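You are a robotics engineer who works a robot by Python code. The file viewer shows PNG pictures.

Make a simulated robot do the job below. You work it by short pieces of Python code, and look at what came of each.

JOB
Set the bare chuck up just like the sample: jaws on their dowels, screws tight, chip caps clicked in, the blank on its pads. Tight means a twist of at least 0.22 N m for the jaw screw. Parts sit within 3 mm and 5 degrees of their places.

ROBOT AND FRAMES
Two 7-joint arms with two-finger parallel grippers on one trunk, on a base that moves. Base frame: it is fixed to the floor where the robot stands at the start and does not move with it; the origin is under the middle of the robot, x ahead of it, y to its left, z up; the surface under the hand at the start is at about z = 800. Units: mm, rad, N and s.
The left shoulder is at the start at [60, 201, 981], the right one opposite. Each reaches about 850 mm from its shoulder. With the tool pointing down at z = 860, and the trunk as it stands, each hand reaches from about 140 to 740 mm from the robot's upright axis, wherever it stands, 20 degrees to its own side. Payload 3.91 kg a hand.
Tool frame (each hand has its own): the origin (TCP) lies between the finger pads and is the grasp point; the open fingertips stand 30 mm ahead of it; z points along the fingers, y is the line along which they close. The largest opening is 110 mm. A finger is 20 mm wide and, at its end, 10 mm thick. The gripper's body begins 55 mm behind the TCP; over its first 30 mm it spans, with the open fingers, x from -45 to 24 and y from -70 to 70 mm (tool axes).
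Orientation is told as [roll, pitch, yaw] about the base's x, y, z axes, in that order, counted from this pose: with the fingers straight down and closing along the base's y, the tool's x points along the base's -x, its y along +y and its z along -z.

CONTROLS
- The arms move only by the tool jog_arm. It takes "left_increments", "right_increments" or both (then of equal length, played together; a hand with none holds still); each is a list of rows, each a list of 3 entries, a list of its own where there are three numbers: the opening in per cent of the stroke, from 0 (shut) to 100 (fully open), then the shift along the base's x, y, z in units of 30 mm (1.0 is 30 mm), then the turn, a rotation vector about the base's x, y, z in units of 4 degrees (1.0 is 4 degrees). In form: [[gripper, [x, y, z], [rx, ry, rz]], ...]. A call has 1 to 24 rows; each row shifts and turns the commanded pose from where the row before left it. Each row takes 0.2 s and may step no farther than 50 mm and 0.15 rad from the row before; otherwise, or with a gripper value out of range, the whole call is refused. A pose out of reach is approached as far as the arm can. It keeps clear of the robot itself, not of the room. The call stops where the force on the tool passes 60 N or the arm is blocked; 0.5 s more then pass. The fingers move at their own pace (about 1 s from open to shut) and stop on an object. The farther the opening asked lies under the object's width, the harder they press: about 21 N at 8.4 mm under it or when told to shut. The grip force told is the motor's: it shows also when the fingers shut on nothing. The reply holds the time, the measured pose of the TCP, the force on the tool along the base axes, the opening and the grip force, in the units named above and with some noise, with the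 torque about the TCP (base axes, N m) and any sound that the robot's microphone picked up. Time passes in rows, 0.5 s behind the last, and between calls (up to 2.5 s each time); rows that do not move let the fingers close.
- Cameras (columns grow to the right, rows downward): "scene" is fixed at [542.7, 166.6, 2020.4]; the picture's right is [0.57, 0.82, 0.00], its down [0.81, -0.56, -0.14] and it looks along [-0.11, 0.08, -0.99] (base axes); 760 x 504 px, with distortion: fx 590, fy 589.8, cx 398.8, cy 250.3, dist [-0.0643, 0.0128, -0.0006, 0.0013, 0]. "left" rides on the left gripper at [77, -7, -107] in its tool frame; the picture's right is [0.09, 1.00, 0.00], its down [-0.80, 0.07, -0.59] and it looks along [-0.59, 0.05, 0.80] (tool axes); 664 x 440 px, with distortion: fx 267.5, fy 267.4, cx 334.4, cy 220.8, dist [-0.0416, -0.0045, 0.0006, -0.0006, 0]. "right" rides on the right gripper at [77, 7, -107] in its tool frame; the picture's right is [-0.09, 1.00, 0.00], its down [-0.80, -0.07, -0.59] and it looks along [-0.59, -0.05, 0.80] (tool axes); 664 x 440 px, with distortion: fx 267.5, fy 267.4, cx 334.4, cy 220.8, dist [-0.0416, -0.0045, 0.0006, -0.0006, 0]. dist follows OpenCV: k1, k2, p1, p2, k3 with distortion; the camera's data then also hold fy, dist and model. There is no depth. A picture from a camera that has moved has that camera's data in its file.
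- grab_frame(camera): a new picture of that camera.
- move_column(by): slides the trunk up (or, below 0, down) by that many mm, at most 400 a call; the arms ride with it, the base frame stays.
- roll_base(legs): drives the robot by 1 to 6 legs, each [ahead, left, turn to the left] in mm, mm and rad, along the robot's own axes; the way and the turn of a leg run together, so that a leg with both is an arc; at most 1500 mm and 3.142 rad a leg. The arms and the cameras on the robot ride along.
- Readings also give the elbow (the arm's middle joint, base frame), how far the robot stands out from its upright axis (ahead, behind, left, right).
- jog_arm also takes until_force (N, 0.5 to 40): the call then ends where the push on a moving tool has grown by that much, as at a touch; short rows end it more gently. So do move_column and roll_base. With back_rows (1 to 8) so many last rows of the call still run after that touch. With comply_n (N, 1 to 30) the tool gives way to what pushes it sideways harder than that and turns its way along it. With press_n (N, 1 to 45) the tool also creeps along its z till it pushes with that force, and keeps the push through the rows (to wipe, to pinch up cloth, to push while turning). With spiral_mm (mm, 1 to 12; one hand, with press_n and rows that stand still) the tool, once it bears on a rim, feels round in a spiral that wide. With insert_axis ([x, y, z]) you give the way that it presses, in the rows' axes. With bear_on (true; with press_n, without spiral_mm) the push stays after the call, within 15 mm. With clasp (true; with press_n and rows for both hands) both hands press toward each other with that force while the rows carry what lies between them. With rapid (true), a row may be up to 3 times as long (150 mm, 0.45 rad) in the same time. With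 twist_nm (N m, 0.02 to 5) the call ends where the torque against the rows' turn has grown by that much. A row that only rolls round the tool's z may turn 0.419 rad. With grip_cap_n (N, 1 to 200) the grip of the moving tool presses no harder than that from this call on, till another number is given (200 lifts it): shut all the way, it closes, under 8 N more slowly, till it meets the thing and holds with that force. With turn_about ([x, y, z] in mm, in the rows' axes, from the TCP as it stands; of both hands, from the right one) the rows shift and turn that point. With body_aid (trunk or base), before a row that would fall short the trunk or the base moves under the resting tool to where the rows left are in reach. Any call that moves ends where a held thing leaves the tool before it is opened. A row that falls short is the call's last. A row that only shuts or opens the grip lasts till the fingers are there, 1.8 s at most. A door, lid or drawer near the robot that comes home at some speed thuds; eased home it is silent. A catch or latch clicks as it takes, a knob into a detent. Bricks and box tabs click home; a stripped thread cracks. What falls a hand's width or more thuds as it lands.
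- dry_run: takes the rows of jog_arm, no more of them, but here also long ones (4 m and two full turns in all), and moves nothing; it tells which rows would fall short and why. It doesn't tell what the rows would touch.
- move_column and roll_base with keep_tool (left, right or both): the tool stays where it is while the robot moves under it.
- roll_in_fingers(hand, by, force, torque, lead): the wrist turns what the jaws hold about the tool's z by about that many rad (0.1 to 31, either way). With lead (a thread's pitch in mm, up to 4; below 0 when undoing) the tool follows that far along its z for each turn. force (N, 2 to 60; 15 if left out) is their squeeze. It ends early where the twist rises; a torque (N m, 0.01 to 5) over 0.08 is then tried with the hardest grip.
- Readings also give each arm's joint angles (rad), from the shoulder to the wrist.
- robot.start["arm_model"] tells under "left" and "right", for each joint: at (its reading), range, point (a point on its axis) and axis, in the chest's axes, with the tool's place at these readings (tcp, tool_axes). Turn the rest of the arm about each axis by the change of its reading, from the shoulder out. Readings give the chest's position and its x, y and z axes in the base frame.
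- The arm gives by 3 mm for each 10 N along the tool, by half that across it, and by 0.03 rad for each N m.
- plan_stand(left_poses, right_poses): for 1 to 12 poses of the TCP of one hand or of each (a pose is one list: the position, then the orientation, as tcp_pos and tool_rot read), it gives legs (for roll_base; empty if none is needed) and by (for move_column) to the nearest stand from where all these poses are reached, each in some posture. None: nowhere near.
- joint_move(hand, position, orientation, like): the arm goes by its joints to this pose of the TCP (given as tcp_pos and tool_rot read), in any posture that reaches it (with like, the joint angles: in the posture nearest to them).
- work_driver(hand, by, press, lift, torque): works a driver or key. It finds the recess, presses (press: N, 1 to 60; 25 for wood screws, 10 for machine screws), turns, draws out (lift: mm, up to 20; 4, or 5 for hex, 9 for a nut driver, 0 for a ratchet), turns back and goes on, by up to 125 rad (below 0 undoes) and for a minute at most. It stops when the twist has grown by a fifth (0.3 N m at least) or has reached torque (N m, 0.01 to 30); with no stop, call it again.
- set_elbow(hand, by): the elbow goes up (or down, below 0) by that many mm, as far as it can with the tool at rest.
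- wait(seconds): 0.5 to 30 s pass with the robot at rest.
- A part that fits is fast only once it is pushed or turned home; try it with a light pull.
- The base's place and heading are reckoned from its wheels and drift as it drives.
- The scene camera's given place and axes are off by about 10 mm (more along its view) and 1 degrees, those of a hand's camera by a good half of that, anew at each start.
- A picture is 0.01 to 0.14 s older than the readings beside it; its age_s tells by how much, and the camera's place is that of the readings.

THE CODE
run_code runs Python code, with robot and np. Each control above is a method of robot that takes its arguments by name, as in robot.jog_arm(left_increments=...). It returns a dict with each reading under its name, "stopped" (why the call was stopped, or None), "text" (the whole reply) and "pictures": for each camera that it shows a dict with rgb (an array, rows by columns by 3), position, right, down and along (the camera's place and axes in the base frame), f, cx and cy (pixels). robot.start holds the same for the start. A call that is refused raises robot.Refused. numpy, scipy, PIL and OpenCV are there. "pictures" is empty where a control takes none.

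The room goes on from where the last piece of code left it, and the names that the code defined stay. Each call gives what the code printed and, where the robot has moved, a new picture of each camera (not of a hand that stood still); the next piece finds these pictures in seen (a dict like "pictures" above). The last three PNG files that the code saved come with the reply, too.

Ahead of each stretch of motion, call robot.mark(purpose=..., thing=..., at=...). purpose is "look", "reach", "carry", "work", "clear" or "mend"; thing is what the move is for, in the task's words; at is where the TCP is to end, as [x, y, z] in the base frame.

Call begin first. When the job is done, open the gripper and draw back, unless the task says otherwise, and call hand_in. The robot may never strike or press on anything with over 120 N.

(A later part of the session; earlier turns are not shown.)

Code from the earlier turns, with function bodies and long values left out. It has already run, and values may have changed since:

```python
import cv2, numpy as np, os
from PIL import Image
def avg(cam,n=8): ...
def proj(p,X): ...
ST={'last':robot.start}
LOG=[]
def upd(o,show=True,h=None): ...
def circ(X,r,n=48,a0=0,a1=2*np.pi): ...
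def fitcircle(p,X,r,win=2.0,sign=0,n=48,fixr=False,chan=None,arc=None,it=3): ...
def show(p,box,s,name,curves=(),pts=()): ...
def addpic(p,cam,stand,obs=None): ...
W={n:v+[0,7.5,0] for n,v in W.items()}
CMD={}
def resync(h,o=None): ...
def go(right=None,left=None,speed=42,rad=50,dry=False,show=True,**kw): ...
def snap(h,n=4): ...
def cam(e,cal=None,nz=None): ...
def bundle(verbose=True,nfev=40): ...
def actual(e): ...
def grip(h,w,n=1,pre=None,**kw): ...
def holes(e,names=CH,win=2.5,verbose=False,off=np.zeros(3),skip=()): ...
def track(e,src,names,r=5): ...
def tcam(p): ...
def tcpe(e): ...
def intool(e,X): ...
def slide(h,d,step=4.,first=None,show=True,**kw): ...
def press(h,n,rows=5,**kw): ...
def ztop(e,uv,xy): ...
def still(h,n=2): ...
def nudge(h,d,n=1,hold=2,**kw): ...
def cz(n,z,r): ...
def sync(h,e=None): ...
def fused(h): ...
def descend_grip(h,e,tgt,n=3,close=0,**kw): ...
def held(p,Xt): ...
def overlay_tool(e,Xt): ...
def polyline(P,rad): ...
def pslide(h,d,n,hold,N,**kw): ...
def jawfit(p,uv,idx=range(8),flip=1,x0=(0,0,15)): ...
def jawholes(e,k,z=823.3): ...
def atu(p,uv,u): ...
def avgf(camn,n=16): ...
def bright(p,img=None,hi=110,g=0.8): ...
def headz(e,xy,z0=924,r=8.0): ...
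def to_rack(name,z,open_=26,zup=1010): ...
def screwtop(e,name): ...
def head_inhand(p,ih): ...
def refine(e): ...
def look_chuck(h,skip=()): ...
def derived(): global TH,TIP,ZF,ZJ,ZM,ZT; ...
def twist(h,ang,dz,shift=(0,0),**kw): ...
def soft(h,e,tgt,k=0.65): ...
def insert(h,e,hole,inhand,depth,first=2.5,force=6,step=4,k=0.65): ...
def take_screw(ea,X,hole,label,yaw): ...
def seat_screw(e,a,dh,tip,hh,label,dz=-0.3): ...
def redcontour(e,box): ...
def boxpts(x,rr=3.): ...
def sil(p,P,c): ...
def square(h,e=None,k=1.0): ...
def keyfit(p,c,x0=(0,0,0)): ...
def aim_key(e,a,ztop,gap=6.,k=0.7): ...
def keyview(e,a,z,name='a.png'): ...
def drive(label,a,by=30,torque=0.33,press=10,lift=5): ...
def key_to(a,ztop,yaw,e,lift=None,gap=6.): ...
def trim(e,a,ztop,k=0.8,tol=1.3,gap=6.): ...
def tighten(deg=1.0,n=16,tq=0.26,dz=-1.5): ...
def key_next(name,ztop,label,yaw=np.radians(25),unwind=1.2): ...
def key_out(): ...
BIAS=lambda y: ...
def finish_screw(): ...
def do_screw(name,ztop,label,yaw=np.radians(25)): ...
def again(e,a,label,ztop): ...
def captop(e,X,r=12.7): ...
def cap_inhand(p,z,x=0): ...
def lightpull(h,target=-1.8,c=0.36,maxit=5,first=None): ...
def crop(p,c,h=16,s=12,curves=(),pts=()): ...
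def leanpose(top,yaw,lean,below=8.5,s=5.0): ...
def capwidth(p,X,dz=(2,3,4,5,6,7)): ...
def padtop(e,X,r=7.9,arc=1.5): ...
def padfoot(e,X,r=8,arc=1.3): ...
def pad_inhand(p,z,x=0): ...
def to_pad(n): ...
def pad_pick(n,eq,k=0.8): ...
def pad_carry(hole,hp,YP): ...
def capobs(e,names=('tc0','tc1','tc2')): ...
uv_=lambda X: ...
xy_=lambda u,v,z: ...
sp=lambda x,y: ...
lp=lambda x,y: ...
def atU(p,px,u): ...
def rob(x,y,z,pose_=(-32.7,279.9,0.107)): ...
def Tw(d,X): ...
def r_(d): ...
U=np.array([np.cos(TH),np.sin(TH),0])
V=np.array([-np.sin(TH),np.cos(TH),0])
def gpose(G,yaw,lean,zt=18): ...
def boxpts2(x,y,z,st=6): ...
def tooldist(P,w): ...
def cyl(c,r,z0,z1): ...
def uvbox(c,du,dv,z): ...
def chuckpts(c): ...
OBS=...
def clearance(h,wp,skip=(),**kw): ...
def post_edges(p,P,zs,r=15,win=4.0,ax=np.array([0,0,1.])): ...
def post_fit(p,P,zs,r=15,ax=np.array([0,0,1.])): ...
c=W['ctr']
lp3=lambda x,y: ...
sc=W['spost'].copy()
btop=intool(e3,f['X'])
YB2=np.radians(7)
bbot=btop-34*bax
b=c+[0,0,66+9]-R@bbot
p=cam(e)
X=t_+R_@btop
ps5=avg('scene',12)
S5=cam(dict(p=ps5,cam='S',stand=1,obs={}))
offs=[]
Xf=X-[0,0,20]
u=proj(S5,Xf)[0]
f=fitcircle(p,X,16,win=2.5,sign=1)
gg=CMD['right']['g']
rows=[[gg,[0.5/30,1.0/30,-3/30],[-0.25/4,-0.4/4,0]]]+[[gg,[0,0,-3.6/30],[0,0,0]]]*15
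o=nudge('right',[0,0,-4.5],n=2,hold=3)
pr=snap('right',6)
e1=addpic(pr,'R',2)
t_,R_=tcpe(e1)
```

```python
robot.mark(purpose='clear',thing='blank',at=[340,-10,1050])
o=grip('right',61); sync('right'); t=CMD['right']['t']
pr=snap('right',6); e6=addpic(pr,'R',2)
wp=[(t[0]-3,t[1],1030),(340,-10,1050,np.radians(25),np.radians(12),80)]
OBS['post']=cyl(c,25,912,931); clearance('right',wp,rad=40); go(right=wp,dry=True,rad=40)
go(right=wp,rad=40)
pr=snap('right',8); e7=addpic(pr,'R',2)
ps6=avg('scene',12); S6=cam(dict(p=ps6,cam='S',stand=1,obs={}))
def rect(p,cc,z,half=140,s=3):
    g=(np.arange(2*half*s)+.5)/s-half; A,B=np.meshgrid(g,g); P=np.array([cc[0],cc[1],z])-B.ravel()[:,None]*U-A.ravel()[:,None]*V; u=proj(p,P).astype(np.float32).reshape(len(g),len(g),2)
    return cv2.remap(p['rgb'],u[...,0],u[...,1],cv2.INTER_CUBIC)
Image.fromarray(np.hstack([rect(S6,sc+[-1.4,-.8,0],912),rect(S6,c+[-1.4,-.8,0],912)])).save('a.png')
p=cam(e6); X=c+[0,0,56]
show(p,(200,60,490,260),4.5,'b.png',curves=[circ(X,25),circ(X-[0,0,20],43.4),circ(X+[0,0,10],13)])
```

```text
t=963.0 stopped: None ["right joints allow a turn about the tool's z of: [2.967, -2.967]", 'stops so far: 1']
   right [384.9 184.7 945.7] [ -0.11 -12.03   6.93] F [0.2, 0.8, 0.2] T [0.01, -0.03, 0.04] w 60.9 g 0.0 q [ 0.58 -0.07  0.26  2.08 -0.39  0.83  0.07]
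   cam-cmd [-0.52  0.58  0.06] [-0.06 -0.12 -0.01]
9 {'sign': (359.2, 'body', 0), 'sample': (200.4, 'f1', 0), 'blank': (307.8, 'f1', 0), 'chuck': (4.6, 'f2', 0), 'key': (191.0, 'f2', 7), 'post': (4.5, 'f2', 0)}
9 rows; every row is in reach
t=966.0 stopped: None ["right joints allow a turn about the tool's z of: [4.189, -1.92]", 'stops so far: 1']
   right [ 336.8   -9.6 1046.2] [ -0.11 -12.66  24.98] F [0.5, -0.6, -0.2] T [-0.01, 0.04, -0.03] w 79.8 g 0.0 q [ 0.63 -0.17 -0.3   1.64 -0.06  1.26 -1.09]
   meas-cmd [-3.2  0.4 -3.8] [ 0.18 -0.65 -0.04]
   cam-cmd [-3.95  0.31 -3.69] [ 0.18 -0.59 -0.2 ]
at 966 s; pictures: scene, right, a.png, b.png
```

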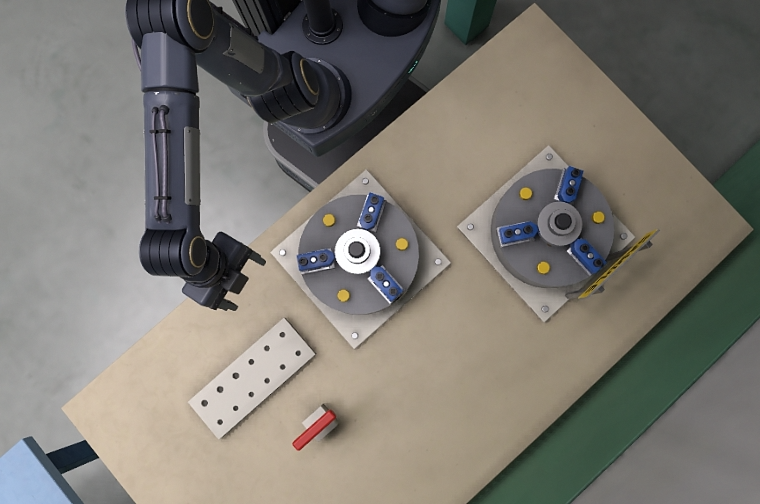

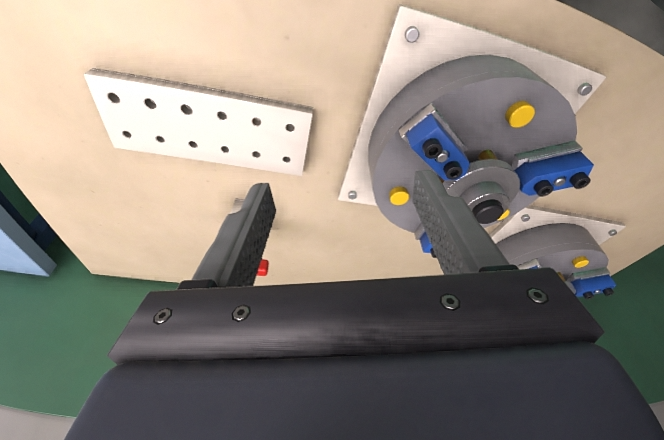

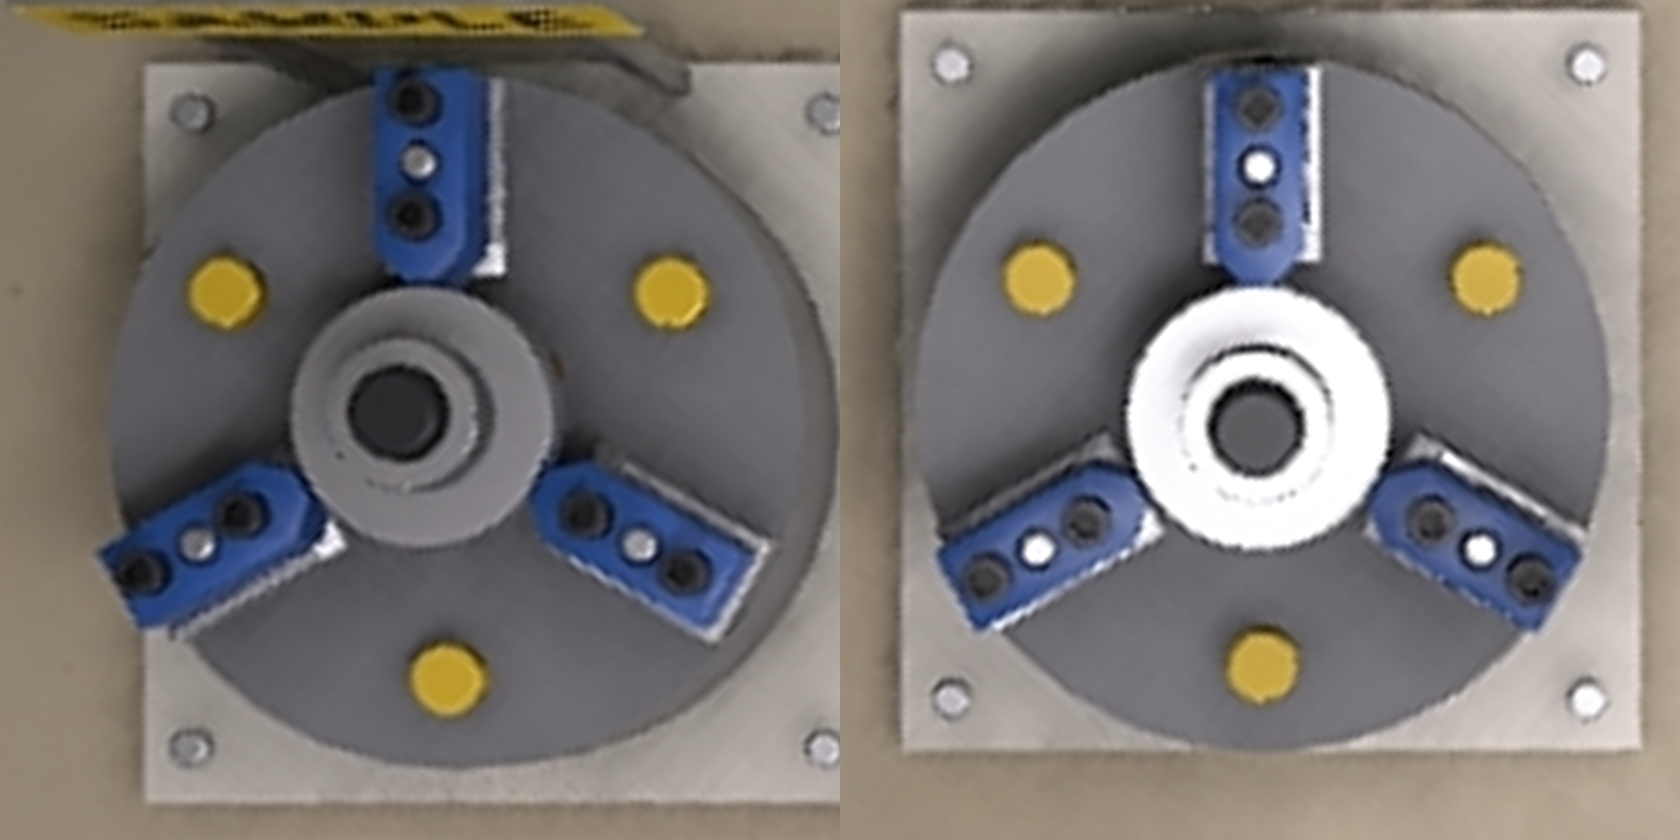

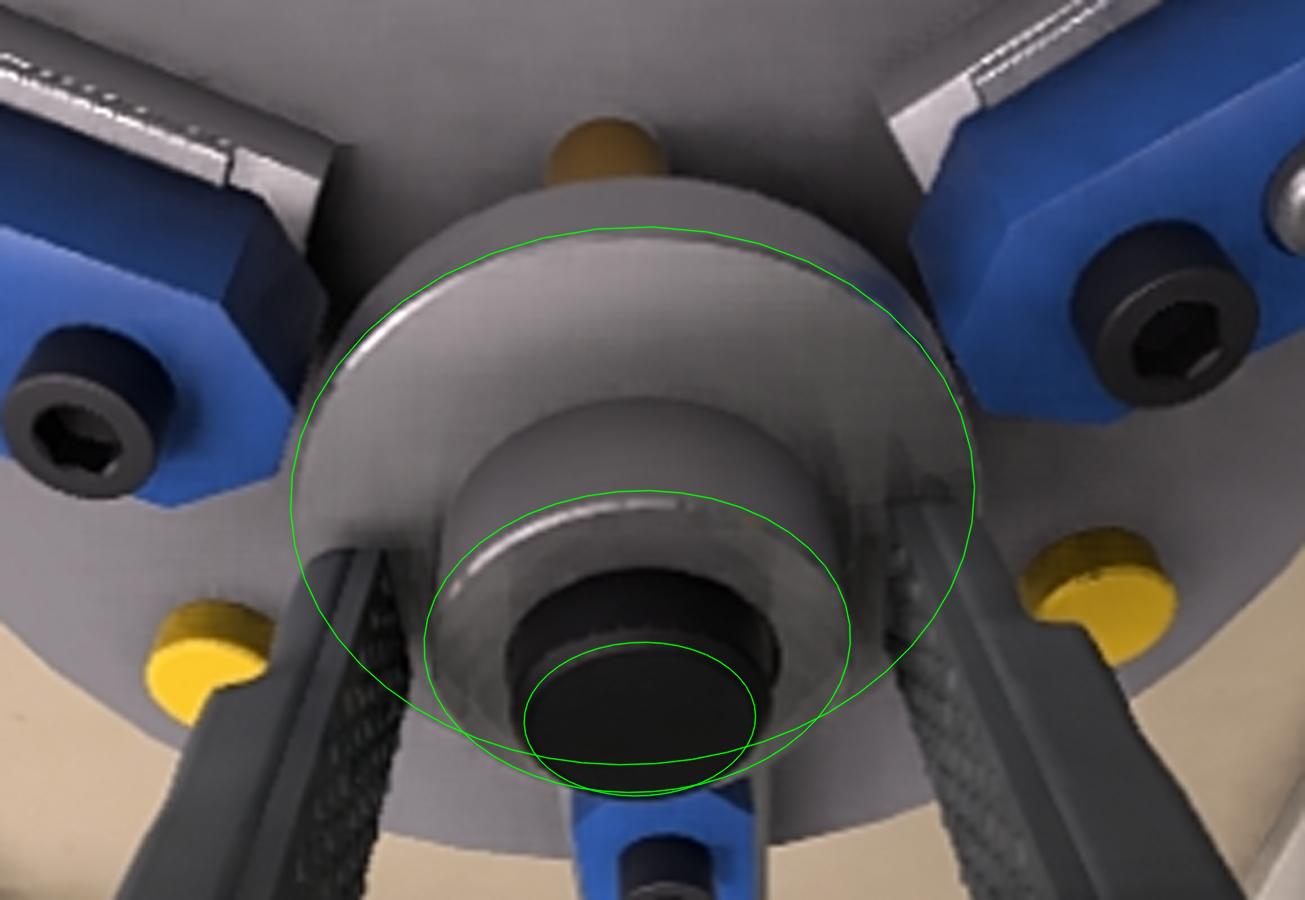

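```python
s0=robot.start['pictures']['scene']['rgb']
Image.fromarray(np.vstack([cv2.resize(a[120:480,40:760],None,fx=1.6,fy=1.6,interpolation=cv2.INTER_CUBIC) for a in (s0,ps6['rgb'])])).save('a.png')
p=cam(e7); X=c+[0,0,56]
show(p,(360,70,610,250),5.5,'b.png',curves=[circ(X,25),circ(X-[0,0,20],43.4),circ(X+[0,0,10],13),circ(W['c0']+[0,0,10],11.8),circ(W['c2']+[0,0,10],11.8)])
o=ST['last']; print(o['left_tcp_pos'],o['left_gripper_width'],o['right_tcp_pos'],o['right_gripper_width'])
print([(l['time_s'],x) for l in LOG for x in l['text'].split('\n') if x.startswith('heard') or 'leant' in x])
```

```text
[175.8, 746.2, 1038.6] 39.7 [336.8, -9.6, 1046.2] 79.8
[(840.0, 'heard: snap'), (842.4, 'heard: pop'), (845.4, 'heard: snap'), (861.9, 'heard: snap'), (882.2, 'heard: snap'), (933.3, 'the trunk leant on something, up to 4 N'), (934.4, 'the trunk leant on something, up to 5 N')]
at 966 s; pictures: a.png, b.png
```

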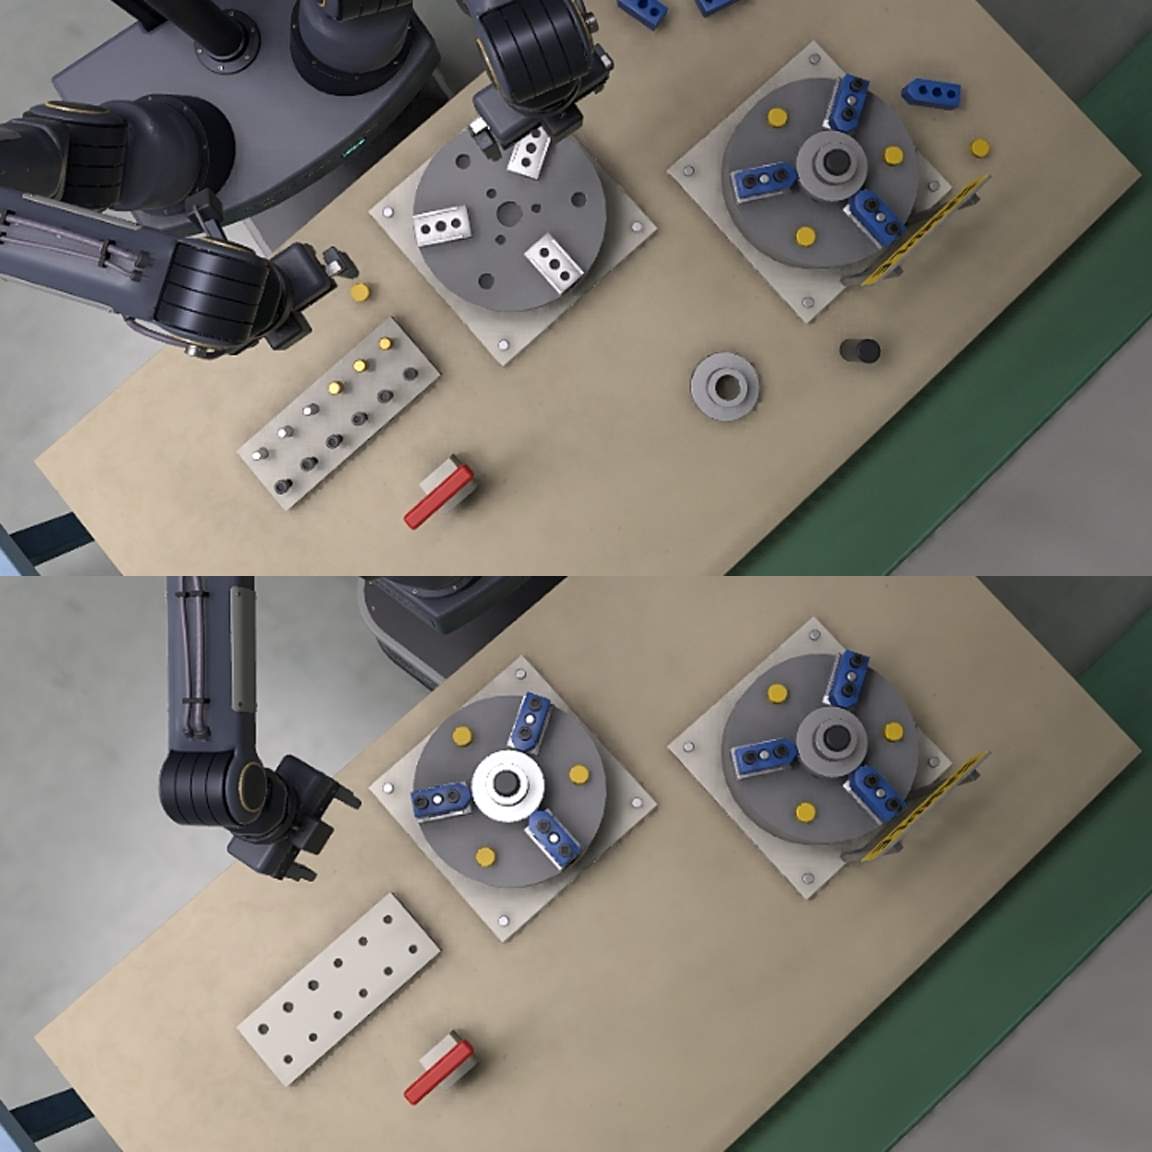

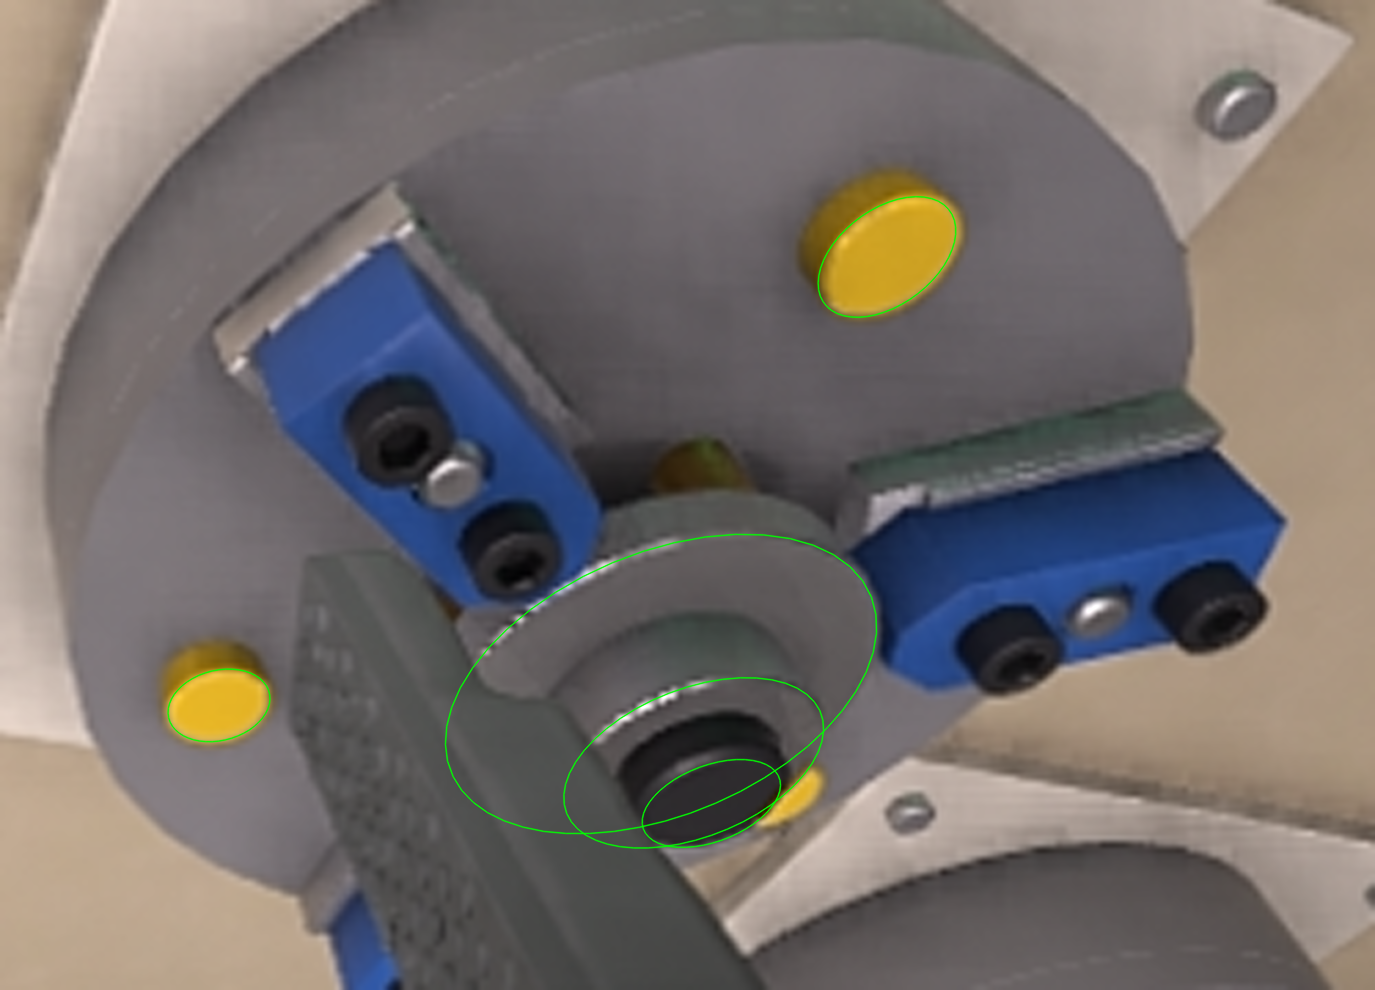

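Request:
hand_in()

```text
Handed in.
```

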